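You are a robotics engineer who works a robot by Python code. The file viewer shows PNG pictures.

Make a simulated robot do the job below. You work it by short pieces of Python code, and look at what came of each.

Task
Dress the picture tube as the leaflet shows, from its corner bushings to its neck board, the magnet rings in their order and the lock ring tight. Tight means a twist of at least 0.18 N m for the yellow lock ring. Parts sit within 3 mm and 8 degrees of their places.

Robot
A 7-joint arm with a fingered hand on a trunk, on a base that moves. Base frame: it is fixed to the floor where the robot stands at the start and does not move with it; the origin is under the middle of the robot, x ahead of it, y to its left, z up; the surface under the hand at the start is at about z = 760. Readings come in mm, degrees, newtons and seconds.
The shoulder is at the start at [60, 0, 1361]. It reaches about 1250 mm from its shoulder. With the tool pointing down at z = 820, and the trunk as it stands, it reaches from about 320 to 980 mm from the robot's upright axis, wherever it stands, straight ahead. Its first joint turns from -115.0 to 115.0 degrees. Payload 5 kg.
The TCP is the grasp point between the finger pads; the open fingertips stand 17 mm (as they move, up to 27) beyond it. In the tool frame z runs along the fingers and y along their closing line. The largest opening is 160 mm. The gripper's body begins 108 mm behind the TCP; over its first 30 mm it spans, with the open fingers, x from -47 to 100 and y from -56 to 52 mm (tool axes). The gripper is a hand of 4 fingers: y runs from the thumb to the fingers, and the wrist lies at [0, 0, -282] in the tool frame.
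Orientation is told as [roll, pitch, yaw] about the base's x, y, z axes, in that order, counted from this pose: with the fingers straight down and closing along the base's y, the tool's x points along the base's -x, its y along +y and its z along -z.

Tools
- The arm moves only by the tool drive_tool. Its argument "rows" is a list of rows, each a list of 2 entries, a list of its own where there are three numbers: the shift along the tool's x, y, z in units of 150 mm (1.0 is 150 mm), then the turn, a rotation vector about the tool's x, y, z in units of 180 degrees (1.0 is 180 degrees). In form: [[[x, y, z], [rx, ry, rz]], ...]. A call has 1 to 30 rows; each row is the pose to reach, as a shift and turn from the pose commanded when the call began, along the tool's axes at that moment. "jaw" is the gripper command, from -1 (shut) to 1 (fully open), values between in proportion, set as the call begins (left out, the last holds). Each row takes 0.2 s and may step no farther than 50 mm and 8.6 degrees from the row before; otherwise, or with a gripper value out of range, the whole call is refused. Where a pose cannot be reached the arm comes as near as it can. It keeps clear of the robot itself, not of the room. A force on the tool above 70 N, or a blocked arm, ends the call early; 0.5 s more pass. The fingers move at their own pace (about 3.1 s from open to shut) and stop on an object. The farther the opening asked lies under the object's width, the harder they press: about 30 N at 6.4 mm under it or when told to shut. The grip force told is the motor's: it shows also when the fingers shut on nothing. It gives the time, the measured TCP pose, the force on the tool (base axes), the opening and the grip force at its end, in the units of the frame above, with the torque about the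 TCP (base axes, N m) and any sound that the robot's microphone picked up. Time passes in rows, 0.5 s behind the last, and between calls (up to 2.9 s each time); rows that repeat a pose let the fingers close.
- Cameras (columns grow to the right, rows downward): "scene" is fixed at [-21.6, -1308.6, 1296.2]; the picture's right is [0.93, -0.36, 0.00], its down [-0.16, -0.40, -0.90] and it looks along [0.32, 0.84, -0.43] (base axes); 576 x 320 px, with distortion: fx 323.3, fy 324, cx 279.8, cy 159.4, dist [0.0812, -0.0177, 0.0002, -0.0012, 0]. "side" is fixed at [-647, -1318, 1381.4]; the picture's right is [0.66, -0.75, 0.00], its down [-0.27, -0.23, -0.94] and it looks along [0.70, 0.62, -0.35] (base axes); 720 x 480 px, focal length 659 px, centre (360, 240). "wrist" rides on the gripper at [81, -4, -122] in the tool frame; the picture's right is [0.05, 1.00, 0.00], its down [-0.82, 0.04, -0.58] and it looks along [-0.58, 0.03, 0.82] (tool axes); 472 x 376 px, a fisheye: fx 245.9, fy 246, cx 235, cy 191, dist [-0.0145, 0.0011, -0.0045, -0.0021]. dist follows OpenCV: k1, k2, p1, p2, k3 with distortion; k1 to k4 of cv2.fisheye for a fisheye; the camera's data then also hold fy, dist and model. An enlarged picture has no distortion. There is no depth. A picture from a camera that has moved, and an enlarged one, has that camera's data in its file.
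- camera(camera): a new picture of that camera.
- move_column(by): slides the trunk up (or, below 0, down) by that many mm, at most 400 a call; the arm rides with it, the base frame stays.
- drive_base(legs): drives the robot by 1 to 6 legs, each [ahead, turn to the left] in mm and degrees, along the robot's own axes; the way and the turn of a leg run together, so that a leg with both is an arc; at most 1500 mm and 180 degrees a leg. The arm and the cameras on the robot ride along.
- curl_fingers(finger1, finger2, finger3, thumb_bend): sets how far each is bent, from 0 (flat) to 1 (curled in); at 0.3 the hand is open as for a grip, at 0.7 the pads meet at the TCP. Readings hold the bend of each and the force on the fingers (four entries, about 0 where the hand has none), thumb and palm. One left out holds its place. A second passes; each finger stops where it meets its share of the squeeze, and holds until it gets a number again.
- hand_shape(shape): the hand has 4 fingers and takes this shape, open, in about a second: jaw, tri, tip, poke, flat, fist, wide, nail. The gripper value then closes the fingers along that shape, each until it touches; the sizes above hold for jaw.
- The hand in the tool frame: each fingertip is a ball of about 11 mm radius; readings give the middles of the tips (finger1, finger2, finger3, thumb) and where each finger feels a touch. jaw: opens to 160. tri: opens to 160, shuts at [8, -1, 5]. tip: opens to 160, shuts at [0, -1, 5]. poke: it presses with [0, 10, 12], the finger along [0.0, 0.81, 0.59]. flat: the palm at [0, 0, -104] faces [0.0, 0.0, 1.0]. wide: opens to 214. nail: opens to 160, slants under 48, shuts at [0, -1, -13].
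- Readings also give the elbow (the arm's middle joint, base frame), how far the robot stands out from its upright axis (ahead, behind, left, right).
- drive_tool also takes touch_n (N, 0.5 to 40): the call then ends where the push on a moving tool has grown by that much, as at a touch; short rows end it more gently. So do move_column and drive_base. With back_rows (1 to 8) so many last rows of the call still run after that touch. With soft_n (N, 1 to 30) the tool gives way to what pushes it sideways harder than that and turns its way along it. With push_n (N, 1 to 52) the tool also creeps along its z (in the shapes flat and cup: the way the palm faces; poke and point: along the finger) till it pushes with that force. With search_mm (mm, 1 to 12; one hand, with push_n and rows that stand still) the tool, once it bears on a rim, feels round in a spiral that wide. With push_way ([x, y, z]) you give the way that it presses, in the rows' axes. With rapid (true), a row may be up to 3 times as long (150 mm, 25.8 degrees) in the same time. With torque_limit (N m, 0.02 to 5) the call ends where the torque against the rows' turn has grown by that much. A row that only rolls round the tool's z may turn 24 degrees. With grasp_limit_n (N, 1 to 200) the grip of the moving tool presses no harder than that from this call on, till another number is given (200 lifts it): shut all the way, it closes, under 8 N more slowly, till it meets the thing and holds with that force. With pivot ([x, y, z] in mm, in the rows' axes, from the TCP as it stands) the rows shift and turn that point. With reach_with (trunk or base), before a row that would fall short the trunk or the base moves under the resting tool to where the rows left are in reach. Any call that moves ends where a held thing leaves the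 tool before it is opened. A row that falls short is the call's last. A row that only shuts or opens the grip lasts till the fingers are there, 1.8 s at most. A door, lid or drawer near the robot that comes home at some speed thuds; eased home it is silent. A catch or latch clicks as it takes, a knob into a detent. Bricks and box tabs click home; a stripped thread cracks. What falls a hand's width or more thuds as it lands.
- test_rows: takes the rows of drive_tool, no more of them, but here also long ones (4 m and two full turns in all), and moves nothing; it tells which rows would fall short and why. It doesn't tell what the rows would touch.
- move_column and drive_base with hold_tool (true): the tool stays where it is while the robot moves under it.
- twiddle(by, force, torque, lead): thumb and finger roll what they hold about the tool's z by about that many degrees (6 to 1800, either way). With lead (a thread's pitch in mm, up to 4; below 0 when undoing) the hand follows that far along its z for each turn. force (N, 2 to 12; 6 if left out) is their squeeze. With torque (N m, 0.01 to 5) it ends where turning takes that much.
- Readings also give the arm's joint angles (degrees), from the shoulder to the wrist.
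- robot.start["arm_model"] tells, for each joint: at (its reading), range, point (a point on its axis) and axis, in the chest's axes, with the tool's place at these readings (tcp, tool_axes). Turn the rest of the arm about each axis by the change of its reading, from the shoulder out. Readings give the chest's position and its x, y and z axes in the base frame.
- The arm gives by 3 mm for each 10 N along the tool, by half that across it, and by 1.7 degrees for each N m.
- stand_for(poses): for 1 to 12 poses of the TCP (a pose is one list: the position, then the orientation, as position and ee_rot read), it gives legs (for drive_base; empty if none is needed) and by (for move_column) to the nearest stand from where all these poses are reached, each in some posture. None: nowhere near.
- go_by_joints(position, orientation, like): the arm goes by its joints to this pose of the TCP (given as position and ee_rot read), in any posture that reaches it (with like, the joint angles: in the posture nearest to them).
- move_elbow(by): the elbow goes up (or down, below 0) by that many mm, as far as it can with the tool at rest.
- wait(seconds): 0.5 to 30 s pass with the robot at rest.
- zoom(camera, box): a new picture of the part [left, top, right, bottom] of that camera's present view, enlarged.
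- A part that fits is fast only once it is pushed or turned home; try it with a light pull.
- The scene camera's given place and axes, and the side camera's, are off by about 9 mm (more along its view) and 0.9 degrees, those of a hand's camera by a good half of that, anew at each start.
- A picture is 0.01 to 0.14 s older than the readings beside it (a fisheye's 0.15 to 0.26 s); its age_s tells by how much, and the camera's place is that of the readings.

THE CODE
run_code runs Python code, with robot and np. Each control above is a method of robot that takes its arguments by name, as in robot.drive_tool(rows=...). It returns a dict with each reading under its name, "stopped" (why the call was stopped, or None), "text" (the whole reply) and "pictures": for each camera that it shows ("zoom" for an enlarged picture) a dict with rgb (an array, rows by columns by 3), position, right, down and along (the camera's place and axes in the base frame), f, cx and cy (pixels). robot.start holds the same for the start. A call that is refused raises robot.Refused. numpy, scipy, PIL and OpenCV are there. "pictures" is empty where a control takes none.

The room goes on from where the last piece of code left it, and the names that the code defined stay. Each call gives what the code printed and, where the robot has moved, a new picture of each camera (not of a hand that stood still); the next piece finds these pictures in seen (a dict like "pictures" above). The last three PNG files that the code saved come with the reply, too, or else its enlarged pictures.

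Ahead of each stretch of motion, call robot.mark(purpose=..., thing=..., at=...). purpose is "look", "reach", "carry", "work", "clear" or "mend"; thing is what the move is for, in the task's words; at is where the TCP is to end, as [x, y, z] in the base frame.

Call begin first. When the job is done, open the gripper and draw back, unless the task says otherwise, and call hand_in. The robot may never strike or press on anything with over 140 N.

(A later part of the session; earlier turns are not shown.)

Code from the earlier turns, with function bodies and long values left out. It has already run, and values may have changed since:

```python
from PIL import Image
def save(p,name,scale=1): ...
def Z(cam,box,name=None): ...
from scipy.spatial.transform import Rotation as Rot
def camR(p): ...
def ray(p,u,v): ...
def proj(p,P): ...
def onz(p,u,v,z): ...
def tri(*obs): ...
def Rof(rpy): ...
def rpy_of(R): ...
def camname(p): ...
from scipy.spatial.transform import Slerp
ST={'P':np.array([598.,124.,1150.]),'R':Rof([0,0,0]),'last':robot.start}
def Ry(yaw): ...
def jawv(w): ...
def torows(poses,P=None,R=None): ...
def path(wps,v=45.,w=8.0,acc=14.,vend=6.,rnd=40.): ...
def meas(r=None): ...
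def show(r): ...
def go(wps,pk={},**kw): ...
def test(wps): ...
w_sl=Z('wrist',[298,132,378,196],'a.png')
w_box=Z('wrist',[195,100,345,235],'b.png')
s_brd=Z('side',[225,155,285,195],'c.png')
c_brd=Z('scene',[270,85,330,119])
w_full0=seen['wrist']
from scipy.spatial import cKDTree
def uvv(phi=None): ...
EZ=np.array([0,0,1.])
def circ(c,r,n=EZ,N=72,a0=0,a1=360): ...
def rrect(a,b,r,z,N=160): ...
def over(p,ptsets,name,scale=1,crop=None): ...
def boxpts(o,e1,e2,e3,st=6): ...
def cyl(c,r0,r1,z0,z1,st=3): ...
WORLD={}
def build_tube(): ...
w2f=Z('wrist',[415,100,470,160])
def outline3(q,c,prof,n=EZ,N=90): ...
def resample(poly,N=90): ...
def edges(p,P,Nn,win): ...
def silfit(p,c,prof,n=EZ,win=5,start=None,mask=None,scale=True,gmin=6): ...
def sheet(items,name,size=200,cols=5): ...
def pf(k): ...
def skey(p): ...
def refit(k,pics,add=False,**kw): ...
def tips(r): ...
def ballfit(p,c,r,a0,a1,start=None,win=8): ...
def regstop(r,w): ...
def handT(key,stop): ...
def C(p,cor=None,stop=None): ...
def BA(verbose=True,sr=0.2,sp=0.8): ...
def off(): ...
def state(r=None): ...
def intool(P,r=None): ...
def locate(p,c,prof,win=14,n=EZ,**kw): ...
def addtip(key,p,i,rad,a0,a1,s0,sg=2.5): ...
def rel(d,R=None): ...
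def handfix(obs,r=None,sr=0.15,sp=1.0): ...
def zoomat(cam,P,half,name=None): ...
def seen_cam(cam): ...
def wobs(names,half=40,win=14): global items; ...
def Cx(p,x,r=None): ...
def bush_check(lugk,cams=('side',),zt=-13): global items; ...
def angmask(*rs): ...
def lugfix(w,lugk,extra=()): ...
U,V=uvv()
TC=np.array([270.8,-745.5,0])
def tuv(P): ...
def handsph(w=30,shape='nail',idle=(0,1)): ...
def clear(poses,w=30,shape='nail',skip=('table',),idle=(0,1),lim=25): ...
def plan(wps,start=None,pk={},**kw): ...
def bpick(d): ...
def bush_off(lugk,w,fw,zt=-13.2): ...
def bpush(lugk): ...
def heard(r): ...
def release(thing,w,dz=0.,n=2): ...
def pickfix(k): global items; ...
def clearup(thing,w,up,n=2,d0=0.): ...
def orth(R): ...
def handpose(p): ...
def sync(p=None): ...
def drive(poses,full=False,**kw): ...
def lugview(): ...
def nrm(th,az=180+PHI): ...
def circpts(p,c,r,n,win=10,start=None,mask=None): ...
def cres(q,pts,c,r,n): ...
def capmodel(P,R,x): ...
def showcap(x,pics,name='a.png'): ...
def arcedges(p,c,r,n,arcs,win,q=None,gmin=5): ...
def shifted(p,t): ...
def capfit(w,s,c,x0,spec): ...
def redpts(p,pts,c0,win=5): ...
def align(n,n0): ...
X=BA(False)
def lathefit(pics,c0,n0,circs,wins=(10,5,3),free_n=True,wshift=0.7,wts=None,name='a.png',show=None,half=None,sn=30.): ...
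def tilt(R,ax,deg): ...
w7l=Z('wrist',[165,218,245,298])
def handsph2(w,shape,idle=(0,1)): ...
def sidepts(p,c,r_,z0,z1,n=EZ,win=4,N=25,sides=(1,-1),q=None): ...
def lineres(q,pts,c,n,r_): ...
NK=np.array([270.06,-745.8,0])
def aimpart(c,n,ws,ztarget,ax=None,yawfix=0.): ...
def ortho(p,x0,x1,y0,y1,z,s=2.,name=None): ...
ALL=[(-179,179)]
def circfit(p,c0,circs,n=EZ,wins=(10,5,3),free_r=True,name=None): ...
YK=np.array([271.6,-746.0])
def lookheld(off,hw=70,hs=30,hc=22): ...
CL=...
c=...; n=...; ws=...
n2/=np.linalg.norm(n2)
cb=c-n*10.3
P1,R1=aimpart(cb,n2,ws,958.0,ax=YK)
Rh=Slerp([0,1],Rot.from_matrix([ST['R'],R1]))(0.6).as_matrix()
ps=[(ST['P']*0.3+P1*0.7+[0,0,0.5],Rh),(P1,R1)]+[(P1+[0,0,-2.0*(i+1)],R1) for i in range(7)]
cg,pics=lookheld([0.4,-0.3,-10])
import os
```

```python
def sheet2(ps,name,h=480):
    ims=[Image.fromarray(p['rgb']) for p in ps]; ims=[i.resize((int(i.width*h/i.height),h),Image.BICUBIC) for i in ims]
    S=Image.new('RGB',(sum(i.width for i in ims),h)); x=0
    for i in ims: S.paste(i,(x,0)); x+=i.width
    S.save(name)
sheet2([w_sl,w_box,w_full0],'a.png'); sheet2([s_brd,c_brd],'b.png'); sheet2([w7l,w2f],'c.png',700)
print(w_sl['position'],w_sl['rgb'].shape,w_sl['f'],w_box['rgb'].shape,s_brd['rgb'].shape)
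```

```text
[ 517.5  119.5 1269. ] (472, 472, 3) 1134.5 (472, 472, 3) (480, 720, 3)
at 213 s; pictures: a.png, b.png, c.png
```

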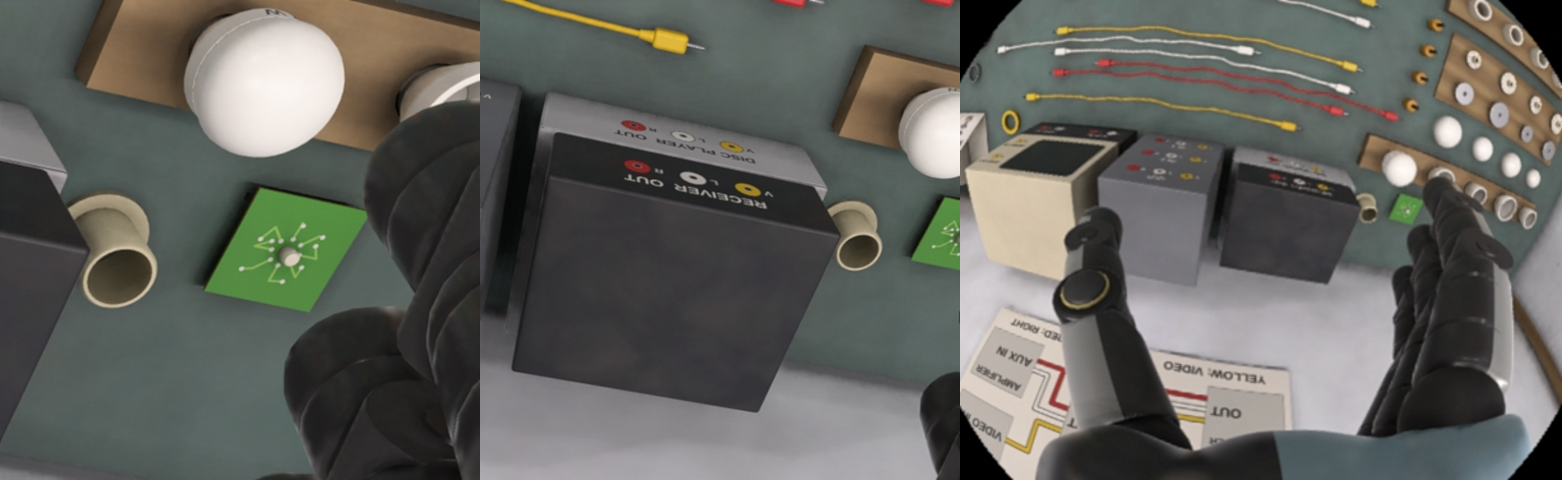

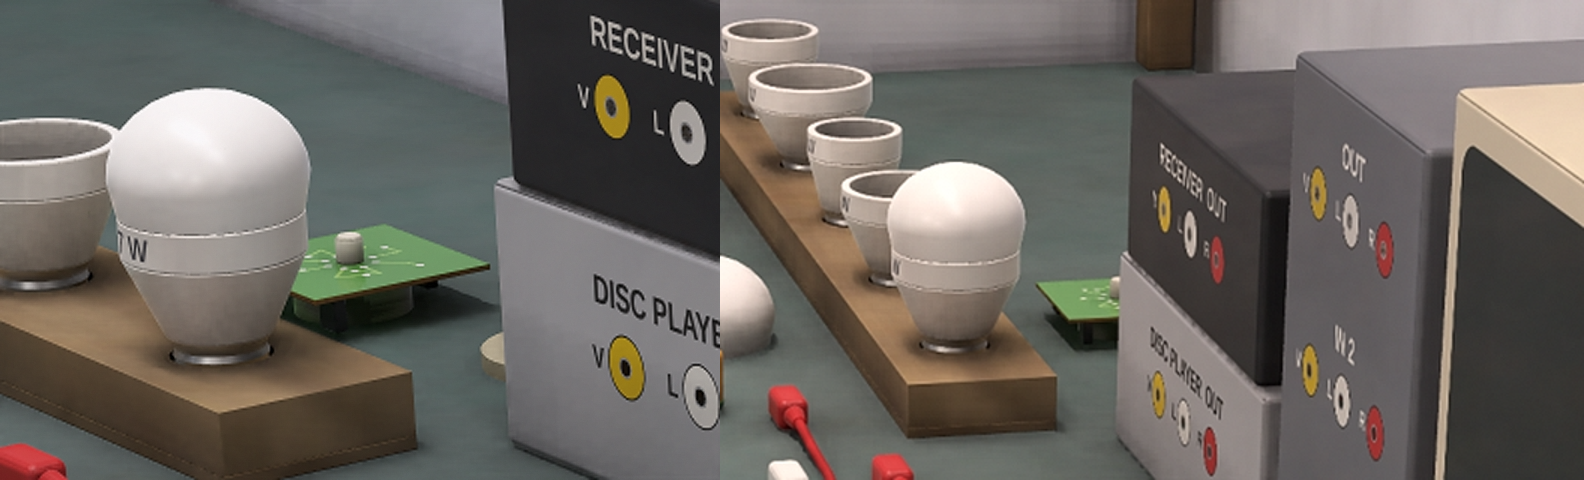

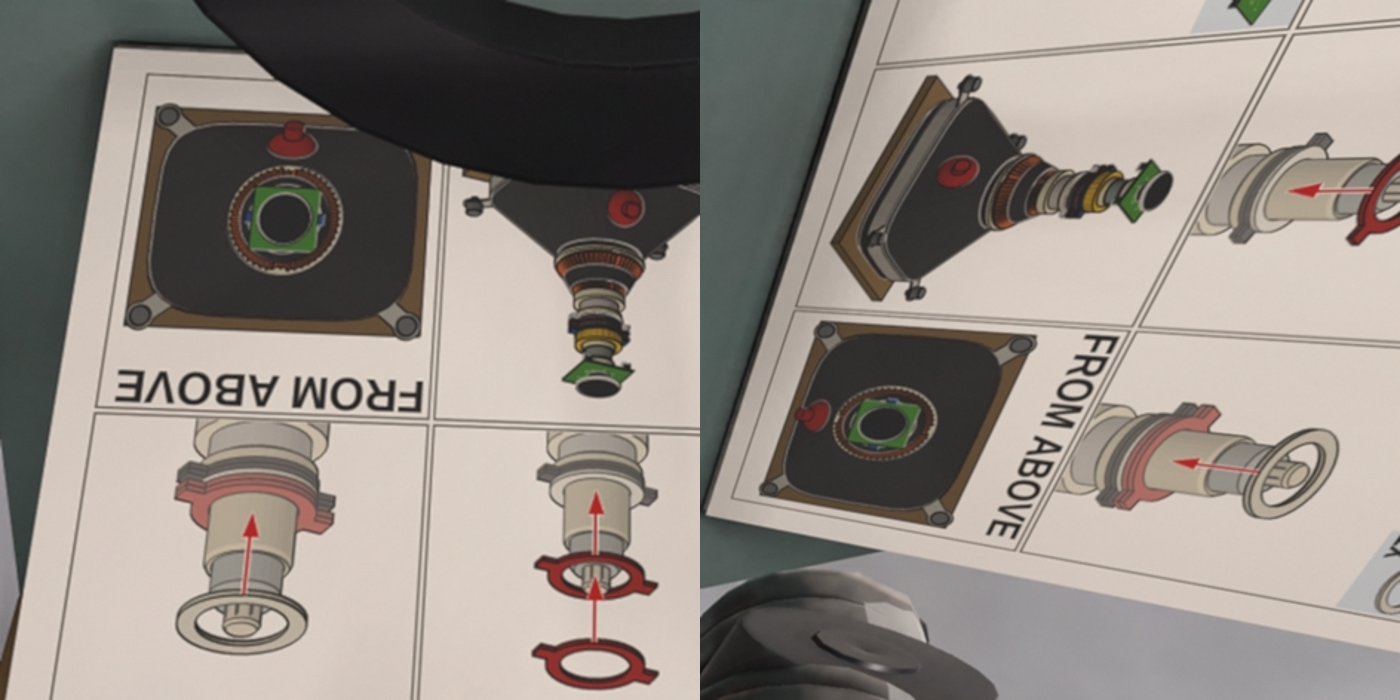

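```python
k=472/480
Wb,Ws,Sb,Cb=C(w_box),C(w_sl),C(s_brd),C(c_brd)
def T_(nm,*obs):
    P,e=tri(*obs); print(nm,P.round(1),np.round(tuv(P),1),e); return P
rc=T_('receiver top FL',(Wb,360*k,232*k),(Ws,88*k,250*k),(Cb,276,53.3))
dc=T_('disc top FL',(Wb,348*k,188*k),(Sb,497,181),(Cb,268,168.7))
db=T_('disc bot FL',(Sb,510,440),(Cb,264.7,292))
rr_=T_('receiver top FR',(Wb,70*k,177*k),(Cb,(1260-720)/1.5,195/1.5))
for nm,(u,v) in dict(backL=(277,411),backR=(33,369)).items():
    P=onz(Wb,u*k,v*k,rc[2]); print(nm,P.round(1),np.round(tuv(P),1))
bl=T_('bulb centre',(Ws,265*k,82*k),(Sb,208,188),(Cb,(956-720)/1.5,228/1.5))
st_=T_('stub top',(Ws,290*k,258*k),(Sb,349,236))
g1=T_('board corner near box, back',(Ws,205*k,290*k),(Sb,489,265))
g2=T_('board corner far back',(Ws,310*k,311*k),(Sb,386,226))
g3=T_('board corner near box, front',(Ws,258*k,187*k),(Sb,307,301))
hc=T_('holder top corner',(Ws,89*k,88*k),(Sb,412,373),(Cb,(1056-720)/1.5,376/1.5))
for z in (763.5,): P=onz(Ws,108*k,226*k,z); print('flange',P,tuv(P))
for z in (795,800,805,810): P=onz(Ws,119*k,272*k,z); print('sleeve top',z,P,tuv(P))
Image.fromarray(w_sl['rgb'][170:330,30:190]).resize((800,800),Image.BICUBIC).save('a.png')
```

```text
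receiver top FL [703.6 266.7 903.6] [ 261.6 1069.2  903.6] [1.5, 0.4, 1.3]
disc top FL [706.2 277.1 834.5] [ 262.5 1080.   834.5] [1.8, 1.2, 0.6]
disc bot FL [707.2 277.4 761.1] [ 263.4 1080.5  761.1] [0.8, 0.8]
receiver top FR [674.9  93.3 904.4] [261.7 893.5 904.4] [0.7, 0.7]
backL [847.7 243.  903.6] [ 407.8 1069.4  903.6]
backR [818.6  69.1 903.6] [407.4 893.1 903.6]
bulb centre [665.2 347.9 829.9] [ 210.5 1143.1  829.9] [2.0, 0.9, 1.5]
stub top [766.6 414.  783. ] [ 299.8 1224.9  783. ] [1.3, 1.3]
board corner near box, back [791.5 382.9 774.4] [ 329.4 1198.3  774.4] [1.4, 1.4]
board corner far back [801.2 439.9 774.1] [ 329.7 1256.1  774.1] [1.8, 1.8]
board corner near box, front [732.8 391.2 775.2] [ 270.2 1196.9  775.2] [0.1, 0.1]
holder top corner [688.1 295.9 781.9] [ 241.6 1095.6  781.9] [1.5, 1.2, 0.5]
flange [762.95 330.38 763.5 ] [ 309.82 1141.82  763.5 ]
sleeve top 795 [771.32 328.75 795.  ] [ 318.34 1141.58  795.  ]
sleeve top 800 [768.6  326.55 800.  ] [ 316.03 1138.95  800.  ]
sleeve top 805 [765.89 324.34 805.  ] [ 313.71 1136.33  805.  ]
sleeve top 810 [763.18 322.13 810.  ] [ 311.39 1133.71  810.  ]
at 213 s; pictures: a.png
```

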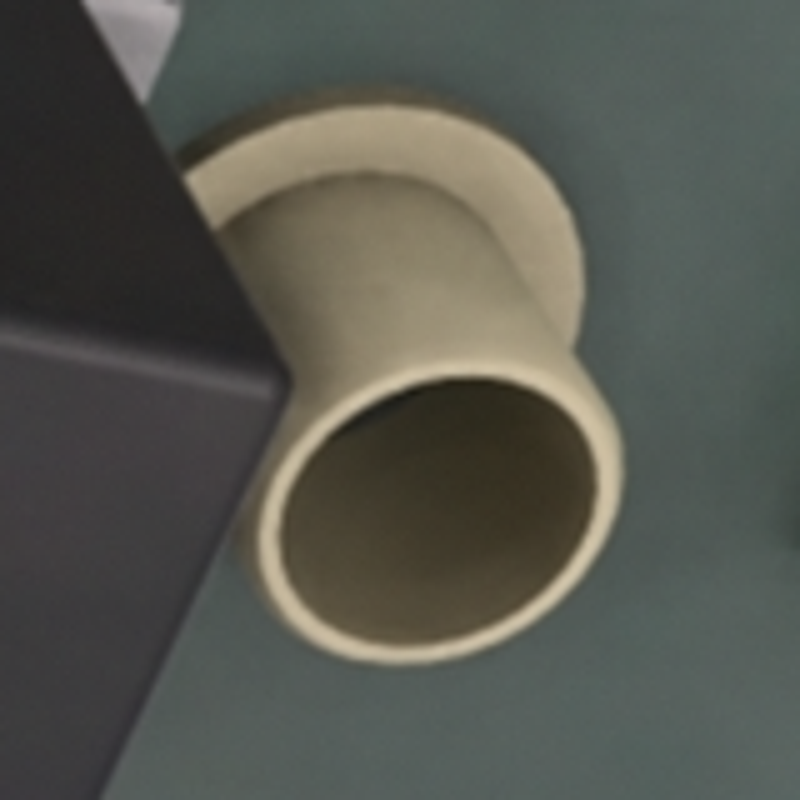

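```python
U3=np.r_[U[:2],0]; V3=np.r_[V[:2],0]
def uvz(u,v,z): return np.r_[TC[:2],0]+U3*u+V3*v+EZ*z
def uvbox(u0,u1,v0,v1,z0,z1,st=5): return boxpts(uvz(u0,v0,z0),U3*(u1-u0),V3*(v1-v0),EZ*(z1-z0),st=st)
def sph(c,r,n=1500):
    i=np.arange(n)+0.5; ph=np.arccos(1-2*i/n); th=np.pi*(1+5**.5)*i
    return np.array(c)+r*np.c_[np.cos(th)*np.sin(ph),np.sin(th)*np.sin(ph),np.cos(ph)]
pp=C(s_brd); print('bulb r',102*np.dot(bl-pp['position'],pp['along'])/pp['f'])
WORLD['stack']=np.vstack([uvbox(261,412,883,1081,760,835),uvbox(261,408,893,1070,835,904)])
WORLD['selector']=uvbox(260,420,730,880,760,965)
WORLD['bulb']=sph(bl,31)
WORLD['sockets']=np.vstack([uvbox(178,242,1095,1500,760,782)]+[cyl(uvz(210,1143+dv,0),30,30,782,822) for dv in (78,150,225,300)])
WORLD['board']=np.vstack([uvbox(270,330,1197,1256,762,775,st=3),cyl(uvz(300,1226,0),5,5,775,784)])
WORLD['wall2']=uvbox(465,470,600,1600,760,1400,st=10)
WORLD['clamp']=cyl(YK,21.5,21.5,947,957.3)
SL=np.array([767,326.,802])
TREES={}
def clr(P,R,w,shape,keys,idle=(0,1)):
    S=handsph(w,shape,idle); Q=np.array(P)+S[:,:3]@R.T; o={}
    for k_ in keys:
        if k_ not in TREES or TREES[k_][0] is not WORLD[k_]: TREES[k_]=(WORLD[k_],cKDTree(WORLD[k_]))
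        o[k_]=round(float((TREES[k_][1].query(Q)[0]-S[:,3]).min()),1)
    return o
def lean(yaw,a): return Ry(yaw)@Rot.from_euler('y',a,degrees=True).as_matrix()
keys=['stack','bulb','sockets','board','wall2']
res=[]
for shape in ('jaw','tip'):
  for yaw in np.arange(-190,171,5.):
    for a in (-30,-20,-10,0,10,20,30):
        R_=lean(yaw,a); P=np.r_[SL[:2],792]-R_@np.array([0,-1,5.5])
        o=clr(P,R_,50,shape,keys); res.append((min(o.values()),shape,yaw,a,o))
for a in (0,10,20,30):
  for shape in ('jaw','tip'):
    for x in sorted([r_ for r_ in res if abs(r_[3])==a and r_[1]==shape],key=lambda t:-t[0])[:3]: print(x)
```

```text
bulb r 27.654040576997083
(11.6, 'jaw', np.float64(-75.0), 0, {'stack': 13.0, 'bulb': 11.6, 'sockets': 27.2, 'board': 12.5, 'wall2': 71.0})
(10.7, 'jaw', np.float64(-70.0), 0, {'stack': 11.8, 'bulb': 15.5, 'sockets': 28.7, 'board': 10.7, 'wall2': 70.7})
(9.6, 'jaw', np.float64(-65.0), 0, {'stack': 9.6, 'bulb': 20.0, 'sockets': 30.3, 'board': 9.8, 'wall2': 70.5})
(11.8, 'tip', np.float64(-70.0), 0, {'stack': 11.8, 'bulb': 15.5, 'sockets': 28.7, 'board': 35.8, 'wall2': 16.2})
(11.6, 'tip', np.float64(-75.0), 0, {'stack': 13.0, 'bulb': 11.6, 'sockets': 27.2, 'board': 38.9, 'wall2': 13.5})
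(9.6, 'tip', np.float64(-65.0), 0, {'stack': 9.6, 'bulb': 20.0, 'sockets': 30.3, 'board': 32.8, 'wall2': 19.7})
(7.0, 'jaw', np.float64(-70.0), -10, {'stack': 20.8, 'bulb': 7.0, 'sockets': 27.9, 'board': 7.7, 'wall2': 75.6})
(6.9, 'jaw', np.float64(75.0), 10, {'stack': 14.0, 'bulb': 6.9, 'sockets': 23.1, 'board': 17.2, 'wall2': 73.8})
(6.5, 'jaw', np.float64(-65.0), -10, {'stack': 16.5, 'bulb': 10.8, 'sockets': 29.5, 'board': 6.5, 'wall2': 76.3})
(12.7, 'tip', np.float64(-60.0), -10, {'stack': 12.7, 'bulb': 15.1, 'sockets': 31.4, 'board': 30.1, 'wall2': 26.6})
(10.8, 'tip', np.float64(-65.0), -10, {'stack': 16.5, 'bulb': 10.8, 'sockets': 29.5, 'board': 33.0, 'wall2': 21.9})
(9.2, 'tip', np.float64(-55.0), -10, {'stack': 9.2, 'bulb': 19.7, 'sockets': 33.3, 'board': 23.8, 'wall2': 32.2})
(9.3, 'jaw', np.float64(-110.0), -20, {'stack': 11.2, 'bulb': 9.3, 'sockets': 24.8, 'board': 35.6, 'wall2': 71.9})
(8.1, 'jaw', np.float64(75.0), 20, {'stack': 21.4, 'bulb': 8.1, 'sockets': 17.5, 'board': 16.7, 'wall2': 72.9})
(7.4, 'jaw', np.float64(-115.0), -20, {'stack': 7.4, 'bulb': 13.5, 'sockets': 25.8, 'board': 38.4, 'wall2': 68.7})
(10.3, 'tip', np.float64(-50.0), -20, {'stack': 10.3, 'bulb': 14.7, 'sockets': 31.9, 'board': 15.5, 'wall2': 42.1})
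(9.8, 'tip', np.float64(-55.0), -20, {'stack': 14.2, 'bulb': 9.8, 'sockets': 30.2, 'board': 22.1, 'wall2': 35.4})
(6.7, 'tip', np.float64(-45.0), -20, {'stack': 6.7, 'bulb': 19.9, 'sockets': 33.9, 'board': 7.9, 'wall2': 49.6})
(13.4, 'jaw', np.float64(-110.0), -30, {'stack': 13.4, 'bulb': 14.0, 'sockets': 24.2, 'board': 37.0, 'wall2': 70.7})
(10.8, 'jaw', np.float64(-115.0), -30, {'stack': 10.8, 'bulb': 19.1, 'sockets': 24.8, 'board': 34.5, 'wall2': 61.8})
(9.1, 'jaw', np.float64(-105.0), -30, {'stack': 16.3, 'bulb': 9.1, 'sockets': 24.0, 'board': 33.1, 'wall2': 74.7})
(9.1, 'tip', np.float64(-105.0), -30, {'stack': 11.5, 'bulb': 9.1, 'sockets': 24.0, 'board': 40.0, 'wall2': 12.1})
(6.2, 'tip', np.float64(-45.0), -30, {'stack': 9.7, 'bulb': 10.4, 'sockets': 21.8, 'board': 6.2, 'wall2': 54.1})
(5.1, 'tip', np.float64(-50.0), -30, {'stack': 13.8, 'bulb': 5.1, 'sockets': 21.8, 'board': 13.1, 'wall2': 46.4})
at 213 s; pictures: none, as the robot has not moved
```

```python
R_s=Ry(-75)
wps=[(np.r_[ST['P'][:2],1075],Ry(-25)),(uvz(190,760,1075),Ry(-60)),(np.r_[SL[:2],1010],R_s),(np.r_[SL[:2],940],R_s)]
print(test(wps+[(np.r_[SL[:2],795],R_s)]))
robot.mark(purpose='clear',thing='grey clamp ring',at=[271,-746,1055])
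g=(np.r_[ST['P'][:2],946.5],ST['R'])
sv=ST['P'].copy(); ST['P']=g[0]; up=path([(np.r_[g[0][:2],1052],Ry(-25))],acc=8,vend=30); ST['P']=sv
r=drive([g]*2+up,jaw=jawv(47))
if not r['stopped']:
    robot.mark(purpose='reach',thing='beige sleeve',at=[767,326,940])
    wps=[(np.array([330,-660,1085]),Ry(-28))]+wps[1:]
    ps=plan(wps,pk=dict(v=49,acc=16,rnd=70,vend=10),shape='nail',w=48,lim=60)
    r=go(wps,pk=dict(v=49,acc=16,rnd=70,vend=10))
    r=robot.hand_shape(shape='jaw'); ST['last']=r; state()
```

```text
every row is in reach
fingertips at the last pose, as now bent (base frame): [[863.0, 382.0, 797.0], [795.0, 332.0, 808.0], [879.0, 324.0, 797.0], [738.0, 317.0, 810.0]]
t 214.7 pos [268.5, -746.4, 1049.7] rot [0.1, -0.1, -24.9] F [0.1, -0.2, 0.8] T [-0.02, 0.02, 0.0] w 47.2 g 0.1 | stopped: None
   meas-cmd [-2.9  -0.87 -2.3 ]
29 rows {'neck': (32.2, 0, [0.0, -37.0, -14.0]), 'wall': (12.4, 98, [-30.0, 124.0, -15.0]), 'stack': (58.1, 102, [-5.0, -61.0, -22.0]), 'wall2': (14.2, 99, [-30.0, 124.0, -15.0])}
t 221.0 pos [766.6, 326.4, 939.2] rot [0.1, 0.0, -74.9] F [-0.2, -0.2, 0.6] T [-0.01, 0.01, -0.02] w 47.2 g 0.0 | stopped: None
   meas-cmd [-0.4  0.4 -0.8]
bend [0.29, 0.31, 0.29, 0.3] ff [0.0, 0.0, 0.0, 0.1, 0.0, 0.0] tips [[30.1, 91.3, 6.3], [-0.3, 89.3, 6.1], [-30.1, 92.4, 5.8], [-0.4, -92.1, 4.2]] cmd [767. 326. 940.] [  0.   0. -75.]
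at 222 s; pictures: scene, wrist, side
```

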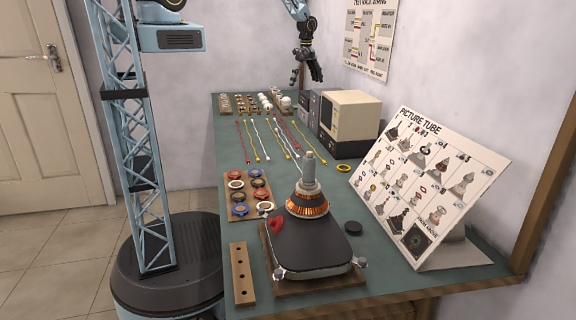

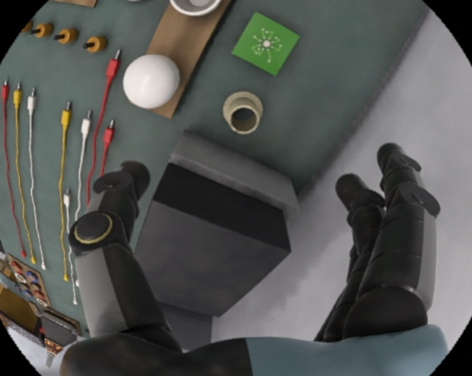

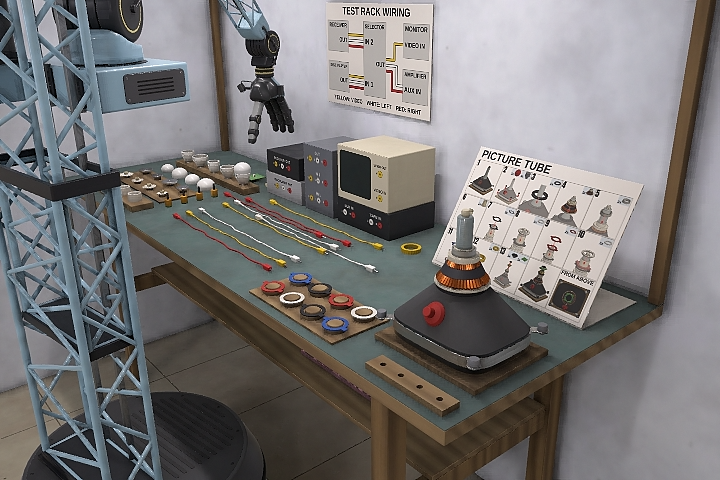

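```python
sync(); w8=robot.camera(camera='wrist')['pictures']['wrist']
w8s=zoomat('wrist',SL-[0,0,15],36,'a.png'); w8b=zoomat('wrist',uvz(300,1226,775),42,'b.png'); w8x=zoomat('wrist',SL-[0,0,15],125)
def edge(a,b,n=30): return np.linspace(a,b,n)
E=[np.vstack([edge(uvz(261,1081,835),uvz(412,1081,835)),edge(uvz(261,1070,904),uvz(408,1070,904)),edge(uvz(261,1081,760.5),uvz(412,1081,760.5)),edge(uvz(261,1070,904),uvz(261,893,904)),edge(uvz(465,1000,760.5),uvz(465,1400,760.5),60)]),circ(SL,17),circ(np.r_[SL[:2],763.5],23),circ(bl,29,n=(C(w8x)['position']-bl)),np.vstack([edge(uvz(270,1197,775),uvz(330,1197,775),12),edge(uvz(270,1256,775),uvz(330,1256,775),12)])]
over(w8x,E,'c.png',2)
```

```text
at 222 s; pictures: a.png, b.png, c.png
```

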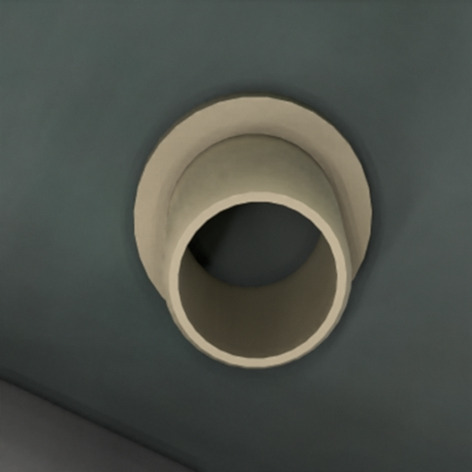

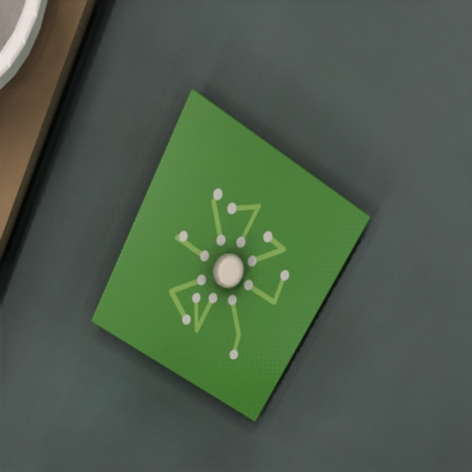

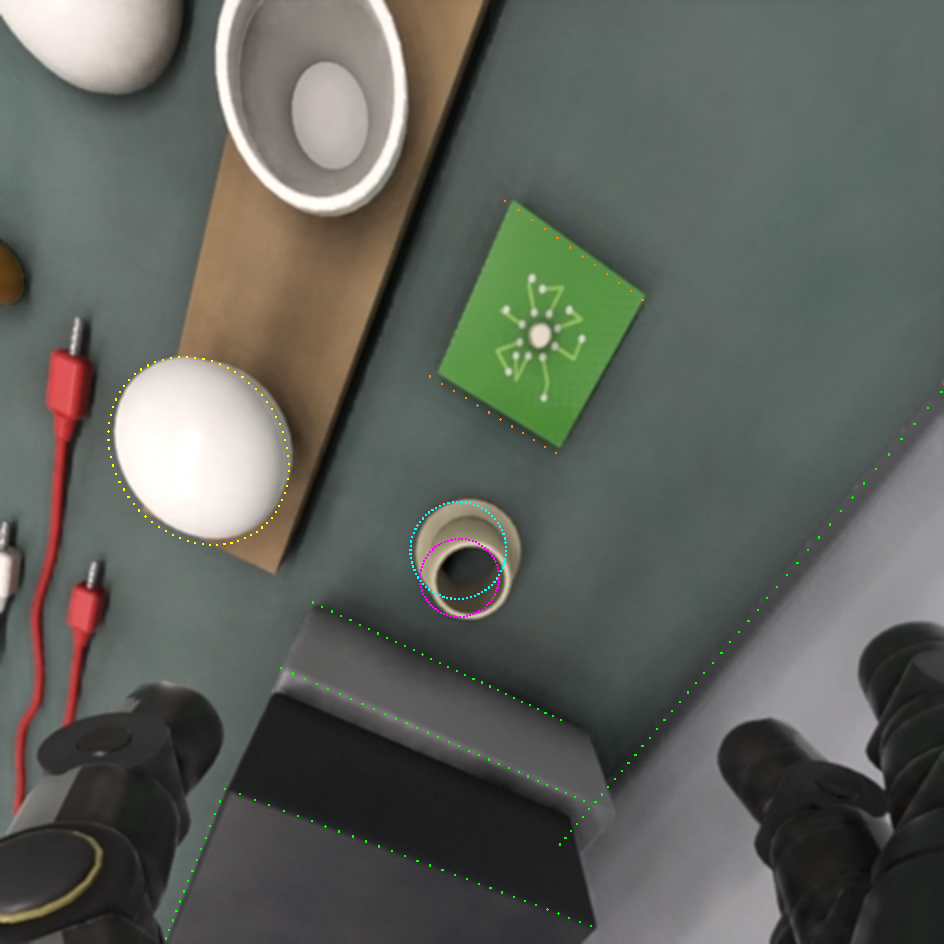

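```python
q=C(w8s)
cf0=onz(q,253,219,763.5); print(cf0)
cf,rf=circfit(w8s,cf0,[(25,0,[(150,390)]),(17,0,[(215,325)]),(15.2,-3,[(50,130)])],wins=(12,6,3)); print('flange',cf,rf)
for z in (794,798,802,806):
    ct_,rt=circfit(w8s,onz(q,258,280,z),[(17,0,[(0,200)]),(15.2,0,ALL)],wins=(10,5,3)); print(z,ct_,rt)
P,e=tri((q,258,280),(Ws,118,272.4)); print(P,e)
qb=C(w8b); cor=[onz(qb,u,v,774.6) for u,v in [(192,89),(371,216),(255,422),(92,321)]]
for i in range(4): print(np.round(tuv(cor[i]),1), np.linalg.norm(cor[i]-cor[i-1]))
print(np.mean(cor,0),tri((qb,229,270),(Sb,349,236)))
```

```text
[771.86 327.17 763.5 ]
flange [771.91 326.45 763.5 ] [np.float64(25.17), np.float64(18.15), np.float64(15.08)]
794 [772.84 324.21 794.  ] [np.float64(15.52), np.float64(15.52)]
798 [772.28 325.46 798.  ] [np.float64(15.3), np.float64(15.29)]
802 [771.73 326.71 802.  ] [np.float64(16.92), np.float64(15.06)]
806 [771.15 327.96 806.  ] [np.float64(16.67), np.float64(14.84)]
[771.35 327.12 800.92] [0.6, 0.6]
[ 272.3 1257.4  774.6] 57.81958508020111
[ 330.4 1257.9  774.6] 58.08840400059832
[ 330.4 1199.4  774.6] 58.48631825648634
[ 272.5 1199.6  774.6] 57.91413310806292
[768.79 417.35 774.6 ] (array([769.23, 416.85, 781.9 ]), [1.0, 1.0])
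at 222 s; pictures: none, as the robot has not moved
```

```python
SL=np.array([771.8,326.6,801.5]); X['board']=np.array([768.8,417.35,774.6])
Pg=np.r_[SL[:2],792]-R_s@np.array([0,-1,5.5]); print(Pg, clr(Pg,R_s,50,'jaw',keys))
robot.mark(purpose='reach',thing='beige sleeve',at=Pg.round().tolist())
zs=[936,930,923,916,909,902,895,888,880,871,860,848,836,826,818]
ps=[(np.r_[(Pg[:2]-ST['P'][:2])*min(1,(i+1)/6)+ST['P'][:2],z],R_s) for i,z in enumerate(zs)]
print([min(clr(p,R_,max(50,160-50*(0.2*i-0.1)),'jaw',keys).values()) for i,(p,R_) in enumerate(ps)])
r=drive(ps,jaw=jawv(50)); state()
sync(); pw=zoomat('wrist',SL,70,'a.png'); cc,rr=circfit(pw,SL,[(17,0,[(20,160)]),(15.1,0,ALL)],wins=(14,6,3)); print(cc,rr,intool(cc))
```

```text
[772.77 326.86 797.5 ] {'stack': 14.1, 'bulb': 14.9, 'sockets': 31.4, 'board': 13.2, 'wall2': 66.4}
[38.8, 34.0, 29.9, 27.5, 27.2, 27.3, 26.4, 27.0, 28.5, 28.2, 25.4, 25.4, 25.8, 23.6, 22.7]
t 225.4 pos [772.5, 326.4, 820.1] rot [0.2, -0.2, -74.8] F [0.1, -0.9, -0.4] T [0.04, 0.05, -0.01] w 51.0 g 0.1 | stopped: None
   meas-cmd [-0.27 -0.46  2.1 ]
bend [0.58, 0.58, 0.58, 0.57] ff [0.0, 0.0, 0.1, 0.0, 0.0, 0.0] tips [[30.5, 36.0, 5.8], [0.1, 34.4, 5.4], [-29.6, 36.4, 6.1], [-0.5, -38.4, 4.7]] cmd [772.77 326.86 818.  ] [  0.   0. -75.]
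[773.65 323.9  801.5 ] [np.float64(16.99), np.float64(15.09)] [-1.6  -0.35 19.43]
at 225 s; pictures: scene, wrist, side, a.png
```

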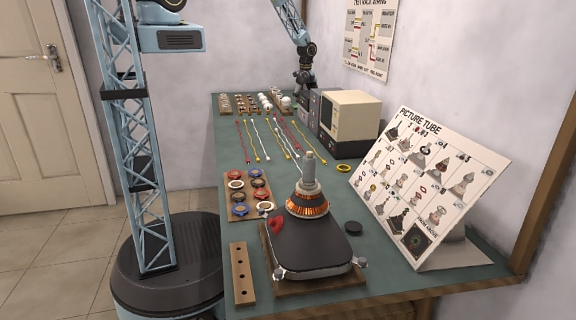

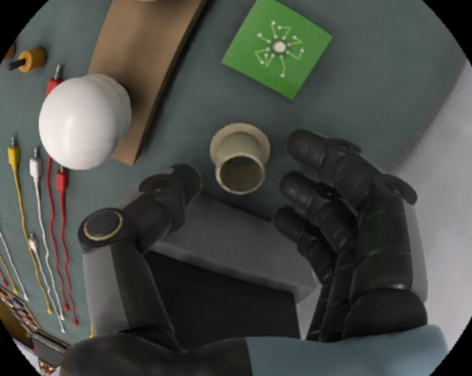

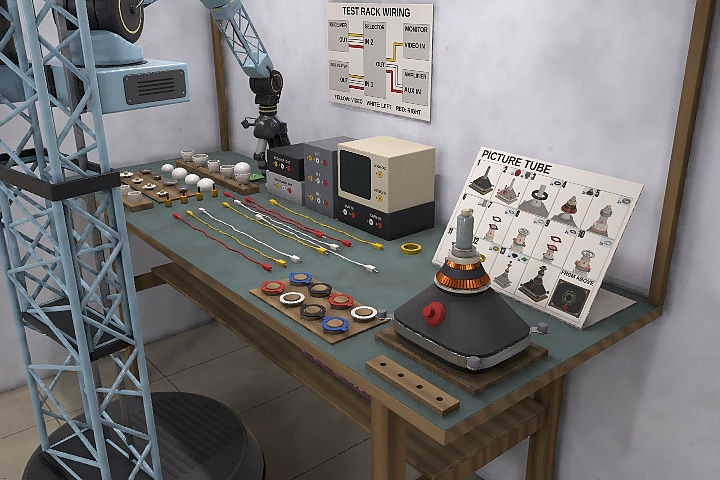

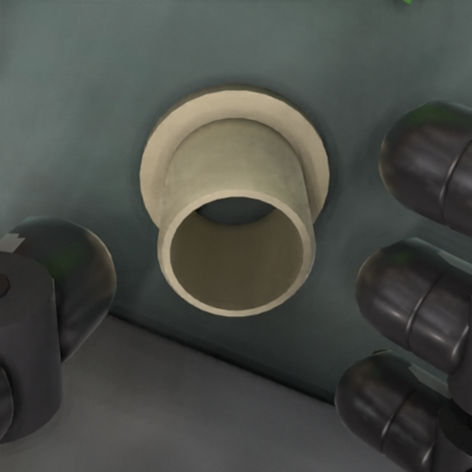

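```python
Pm,Rm=meas(); d=Rm@np.array([-1.4,0.6,0]); P1=np.r_[ST['P'][:2]+d[:2],796.5]
r=go([(P1,R_s)],pk=dict(v=6,acc=4,vend=3),touch_n=3)
if not r['stopped']:
    r=drive([rel([0,0,0])]*3,jaw=-1,grasp_limit_n=14); state()
sync(); pw=zoomat('wrist',SL,70,'a.png'); cc,rr=circfit(pw,[773.6,324,801.5],[(17,0,[(40,140)]),(15.1,0,[(30,150),(210,330)])],wins=(14,6,3)); print(cc,rr,intool(cc))
```

```text
t 226.9 pos [772.7, 325.0, 797.3] rot [0.2, -0.1, -74.9] F [-0.5, 0.0, 0.1] T [0.03, 0.0, 0.02] w 51.0 g 0.1 | stopped: None
   meas-cmd [-1.01 -0.66  0.8 ]
t 228.8 pos [772.7, 325.1, 797.4] rot [0.2, -0.1, -74.9] F [0.5, 0.5, 0.7] T [0.01, 0.01, 0.0] w 24.1 g 0.0 | stopped: None
['mean force: [-0.07, -0.09, 0.29]']
   meas-cmd [-1.01 -0.56  0.9 ]
bend [0.68, 0.62, 0.68, 0.61] ff [0.1, 0.2, 0.0, 0.1, 0.1, 0.0] tips [[29.9, 13.7, 6.7], [-0.2, 27.0, 6.8], [-30.5, 14.0, 6.5], [-0.1, -30.3, 4.3]] cmd [773.71 325.66 796.5 ] [  0.   0. -75.]
[773.07 323.83 801.5 ] [np.float64(16.25), np.float64(16.24)] [-1.53 -0.48 -1.98]
at 229 s; pictures: scene, wrist, side, a.png
```

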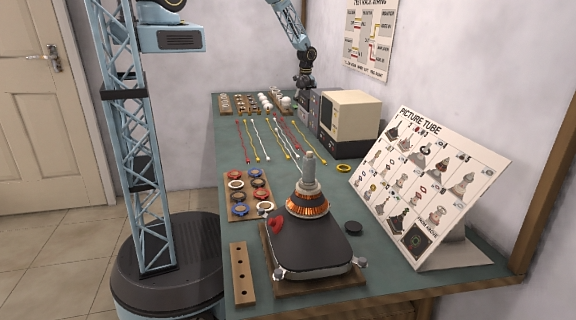

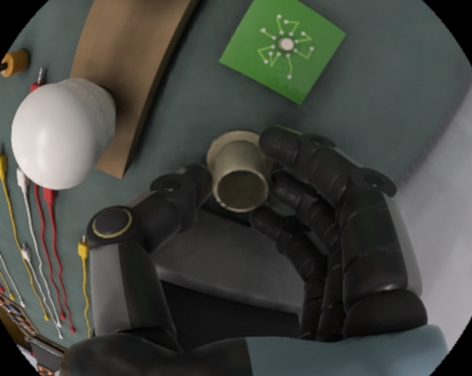

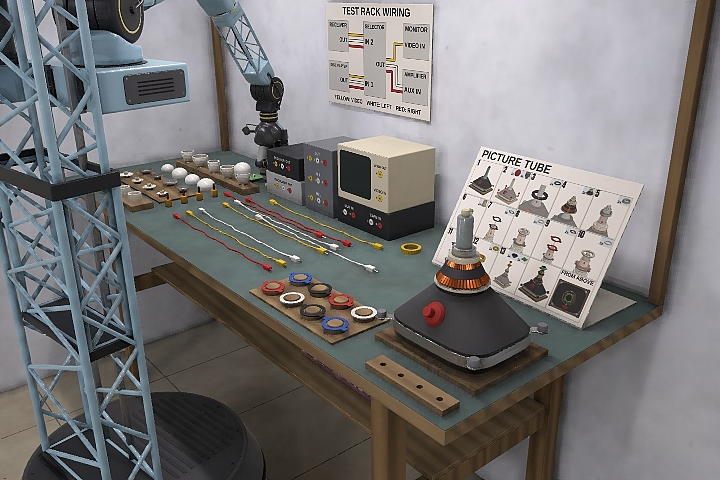

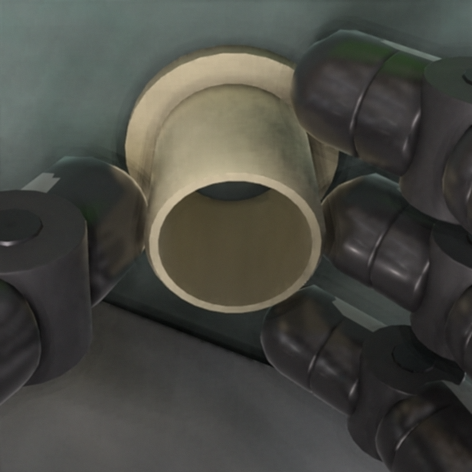

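```python
r=robot.wait(seconds=0.5); ST['last']=r; state(); print(r['grip_force'],r['grip_width'])
assert r['finger forces'][1]>4
R_n=Ry(-75)
Pn=np.r_[NK[:2]+[0.3,0],1076]-R_n@np.array([-1.5,-0.5,0])
wps=[(np.r_[ST['P'][:2],900],R_s),(uvz(300,1140,990),R_s),(uvz(170,800,1095),R_s),(np.r_[Pn[:2],1105],R_n),(Pn,R_n)]
ps=plan(wps,pk=dict(v=48,acc=10,rnd=50,vend=4),shape='jaw',w=34,lim=60)
dense=path(wps,v=10,acc=10,rnd=50)
for k_ in ('stack','selector','box','neck','bulb','leaflet'):
    T=cKDTree(WORLD[k_]); print(k_,min(T.query(circ(p+[0,0,-38],25,N=16))[0].min() for p,_ in dense).round(1),end='; ')
```

```text
bend [0.71, 0.62, 0.71, 0.62] ff [0.1, 4.2, 0.0, 0.1, 4.3, 0.1] tips [[29.2, 7.5, 5.2], [0.3, 25.8, 7.4], [-29.7, 9.1, 5.1], [0.3, -26.9, 2.6]] cmd [773.71 325.66 796.5 ] [  0.   0. -75.]
13.9 20.8
34 rows {'neck': (34.4, 117, [0.0, 28.0, 6.0]), 'stack': (18.9, 0, [-28.0, -34.0, -126.0]), 'bulb': (21.5, 0, [5.0, -59.0, -52.0]), 'sockets': (42.3, 0, [0.0, -34.0, -3.0]), 'board': (20.8, 0, [30.0, 28.0, 6.0])}
stack 33.3; selector 65.1; box 115.0; neck 18.5; bulb 55.4; leaflet 273.0;
at 229 s; pictures: scene, wrist, side
```

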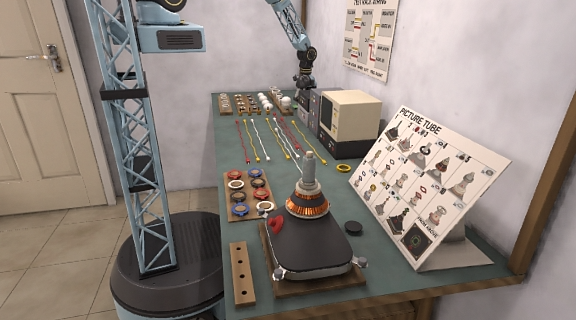

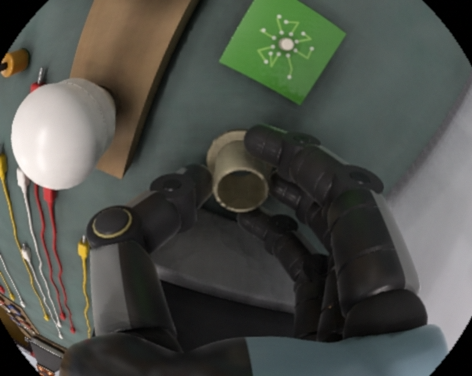

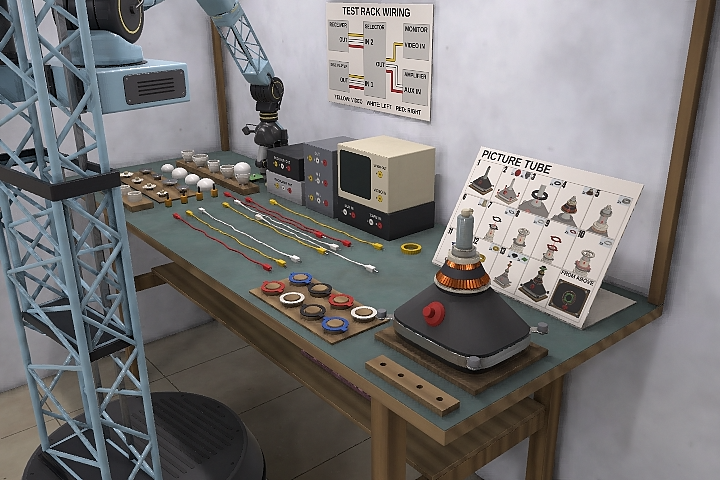

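```python
robot.mark(purpose='carry',thing='beige sleeve',at=Pn.round().tolist())
r=drive(ps[:5],grasp_limit_n=20,jaw=-1) if False else None
r=drive(ps[:20],grasp_limit_n=20); state()
if not r['stopped']:
    r=drive(ps[20:]); state()
cg,pics=lookheld([-1.5,-0.5,15],hw=70,hs=36,hc=26)
for p,nm in zip(pics,'abc'): save(p,nm+'.png')
```

```text
t 233.9 pos [461.6, -263.5, 1100.8] rot [0.3, 0.0, -74.9] F [0.1, 0.0, -0.3] T [-0.01, 0.01, -0.02] w 13.9 g 20.0 | stopped: None
   meas-cmd [ 0.5  -4.45  2.18]
bend [0.75, 0.61, 0.75, 0.64] ff [0.0, 12.7, 0.0, 0.0, 12.7, 0.0] tips [[30.9, -3.3, 2.2], [-0.2, 28.1, 7.4], [-30.0, -2.2, 1.2], [0.4, -23.3, 4.2]] cmd [ 461.1  -259.05 1098.62] [  0.   0. -75.]
t 237.2 pos [269.4, -743.9, 1077.2] rot [0.2, -0.1, -74.9] F [0.4, 0.1, 0.2] T [-0.03, 0.0, -0.04] w 13.8 g 19.8 | stopped: None
   meas-cmd [-1.05  0.32  1.2 ]
bend [0.75, 0.61, 0.75, 0.64] ff [0.0, 12.6, 0.0, 0.0, 12.6, 0.0] tips [[30.9, -3.3, 2.2], [-0.2, 28.1, 7.4], [-30.0, -2.2, 1.2], [0.4, -23.3, 4.2]] cmd [ 270.45 -744.22 1076.  ] [  0.   0. -75.]
at 237 s; pictures: scene, wrist, side, a.png, b.png, c.png
```

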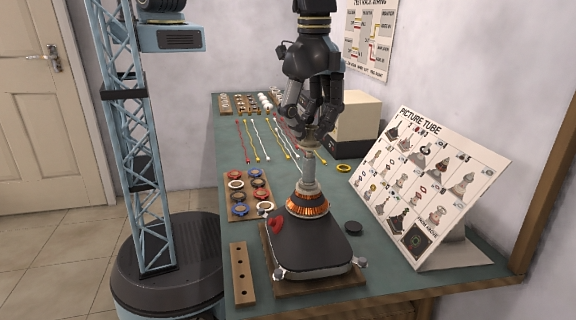

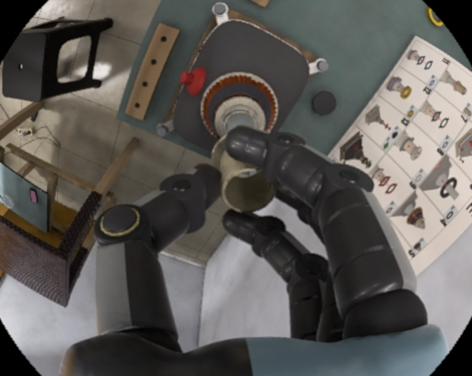

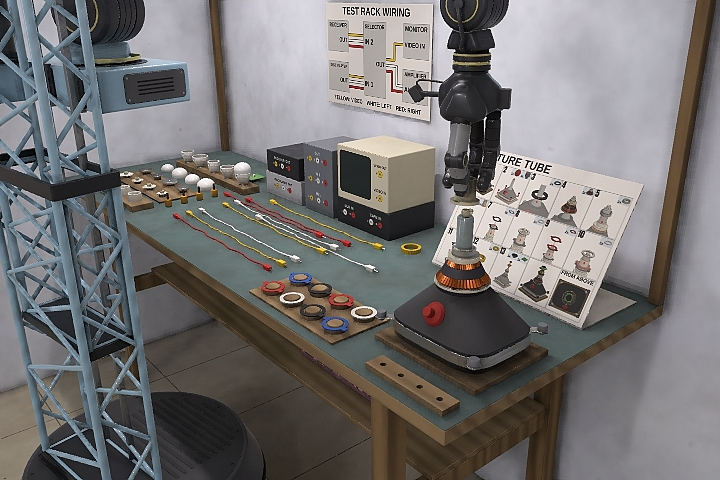

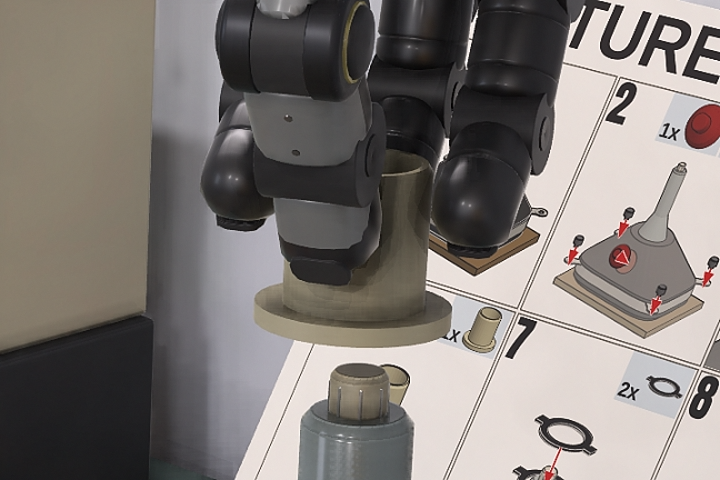

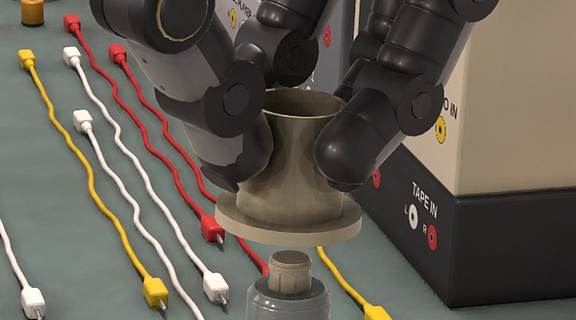

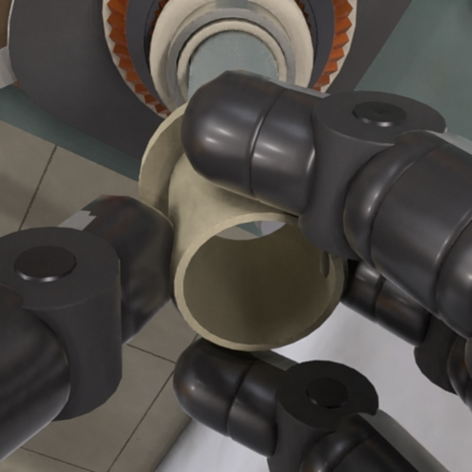

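```python
qs,qc,qw=[C(p) for p in pics]
Pb,e=tri((qs,353,307),(qc,289,212)); Pt,e2=tri((qc,301,104),(qw,258,283)); print(Pb,e,Pt,e2)
n0=(Pt-Pb)/np.linalg.norm(Pt-Pb)
SLC=[(0,25.1,0,[(0,180)]),(0,25.1,4,[(-30,210)]),(1,25.1,0,[(0,180)]),(1,25.1,4,[(-20,200)]),(0,17,15,[(-8,8)]),(0,17,25,[(-8,8)]),(0,17,42,[(-60,60)]),(1,17,42,[(60,120),(250,330)]),(1,15.1,42,[(60,120),(250,330)]),(2,17,42,[(20,200)]),(2,15.1,42,[(20,260)])]
c,n,ws=lathefit(pics,Pb-n0*4,n0,SLC,wins=(12,6,3,2),name='a.png',show=[(25.1,0),(25.1,4),(17,4),(17,42),(15.1,42)],half=40)
print(c,n.round(3),ws,intool(c-ws),np.degrees(np.arccos(n[2])))
```

```text
[ 271.05 -742.48 1043.16] [0.4, 0.4] [ 273.24 -741.89 1080.79] [0.7, 0.7]
[ 270.62 -742.28 1039.91] [0.05 0.02 1.  ] [ 0.01 -0.12  0.16] [ 0.35  1.98 37.94] 3.0300952674927775
at 237 s; pictures: a.png
```

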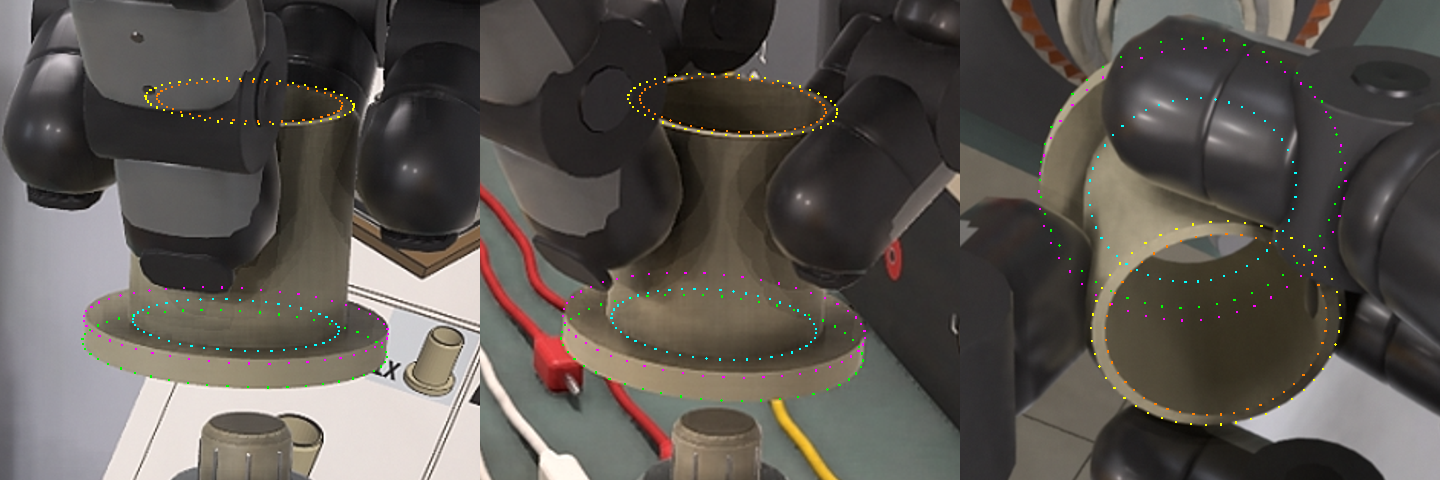

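```python
P1,R1=aimpart(c,n,ws,1019.0); print(P1,rpy_of(R1))
robot.mark(purpose='carry',thing='beige sleeve',at=[270,-746,997])
r=go([(P1+[0,0,10],R1),(P1,R1)],pk=dict(v=7,acc=4,vend=3,rnd=4)); state()
off=intool(c-ws) if False else np.array([0.35,1.98,37.94])
cg,pics=lookheld(off-[0,0,20],hw=70,hs=36,hc=26); Pm,Rm=meas()
c,n,ws=lathefit(pics,Pm+Rm@off,EZ,SLC,wins=(10,5,3,2),name='a.png',show=[(25.1,0),(25.1,4),(17,42),(15.1,42)],half=40)
print(c,n.round(3),ws,intool(c-ws),np.degrees(np.arccos(n[2])))
```

```text
[ 268.01 -748.41 1054.92] [  3.02   0.24 -74.99]
t 238.5 pos [267.9, -749.2, 1055.2] rot [2.9, 0.1, -74.7] F [-0.9, 0.1, -0.6] T [-0.02, 0.01, 0.0] w 13.2 g 20.3 | stopped: None
   meas-cmd [-0.11 -0.79  0.28]
bend [0.75, 0.61, 0.75, 0.64] ff [0.1, 13.0, 0.1, 0.1, 13.0, 0.1] tips [[30.2, -3.6, 1.2], [-0.2, 28.1, 7.4], [-30.8, -3.7, 2.3], [0.4, -23.3, 4.2]] cmd [ 268.01 -748.41 1054.92] [  3.02   0.24 -74.99]
[ 270.37 -746.8  1018.96] [-0.   -0.01  1.  ] [-0.71 -0.05  0.23] [ 0.64  2.26 37.77] 0.32809744158643667
at 239 s; pictures: scene, wrist, side, a.png
```

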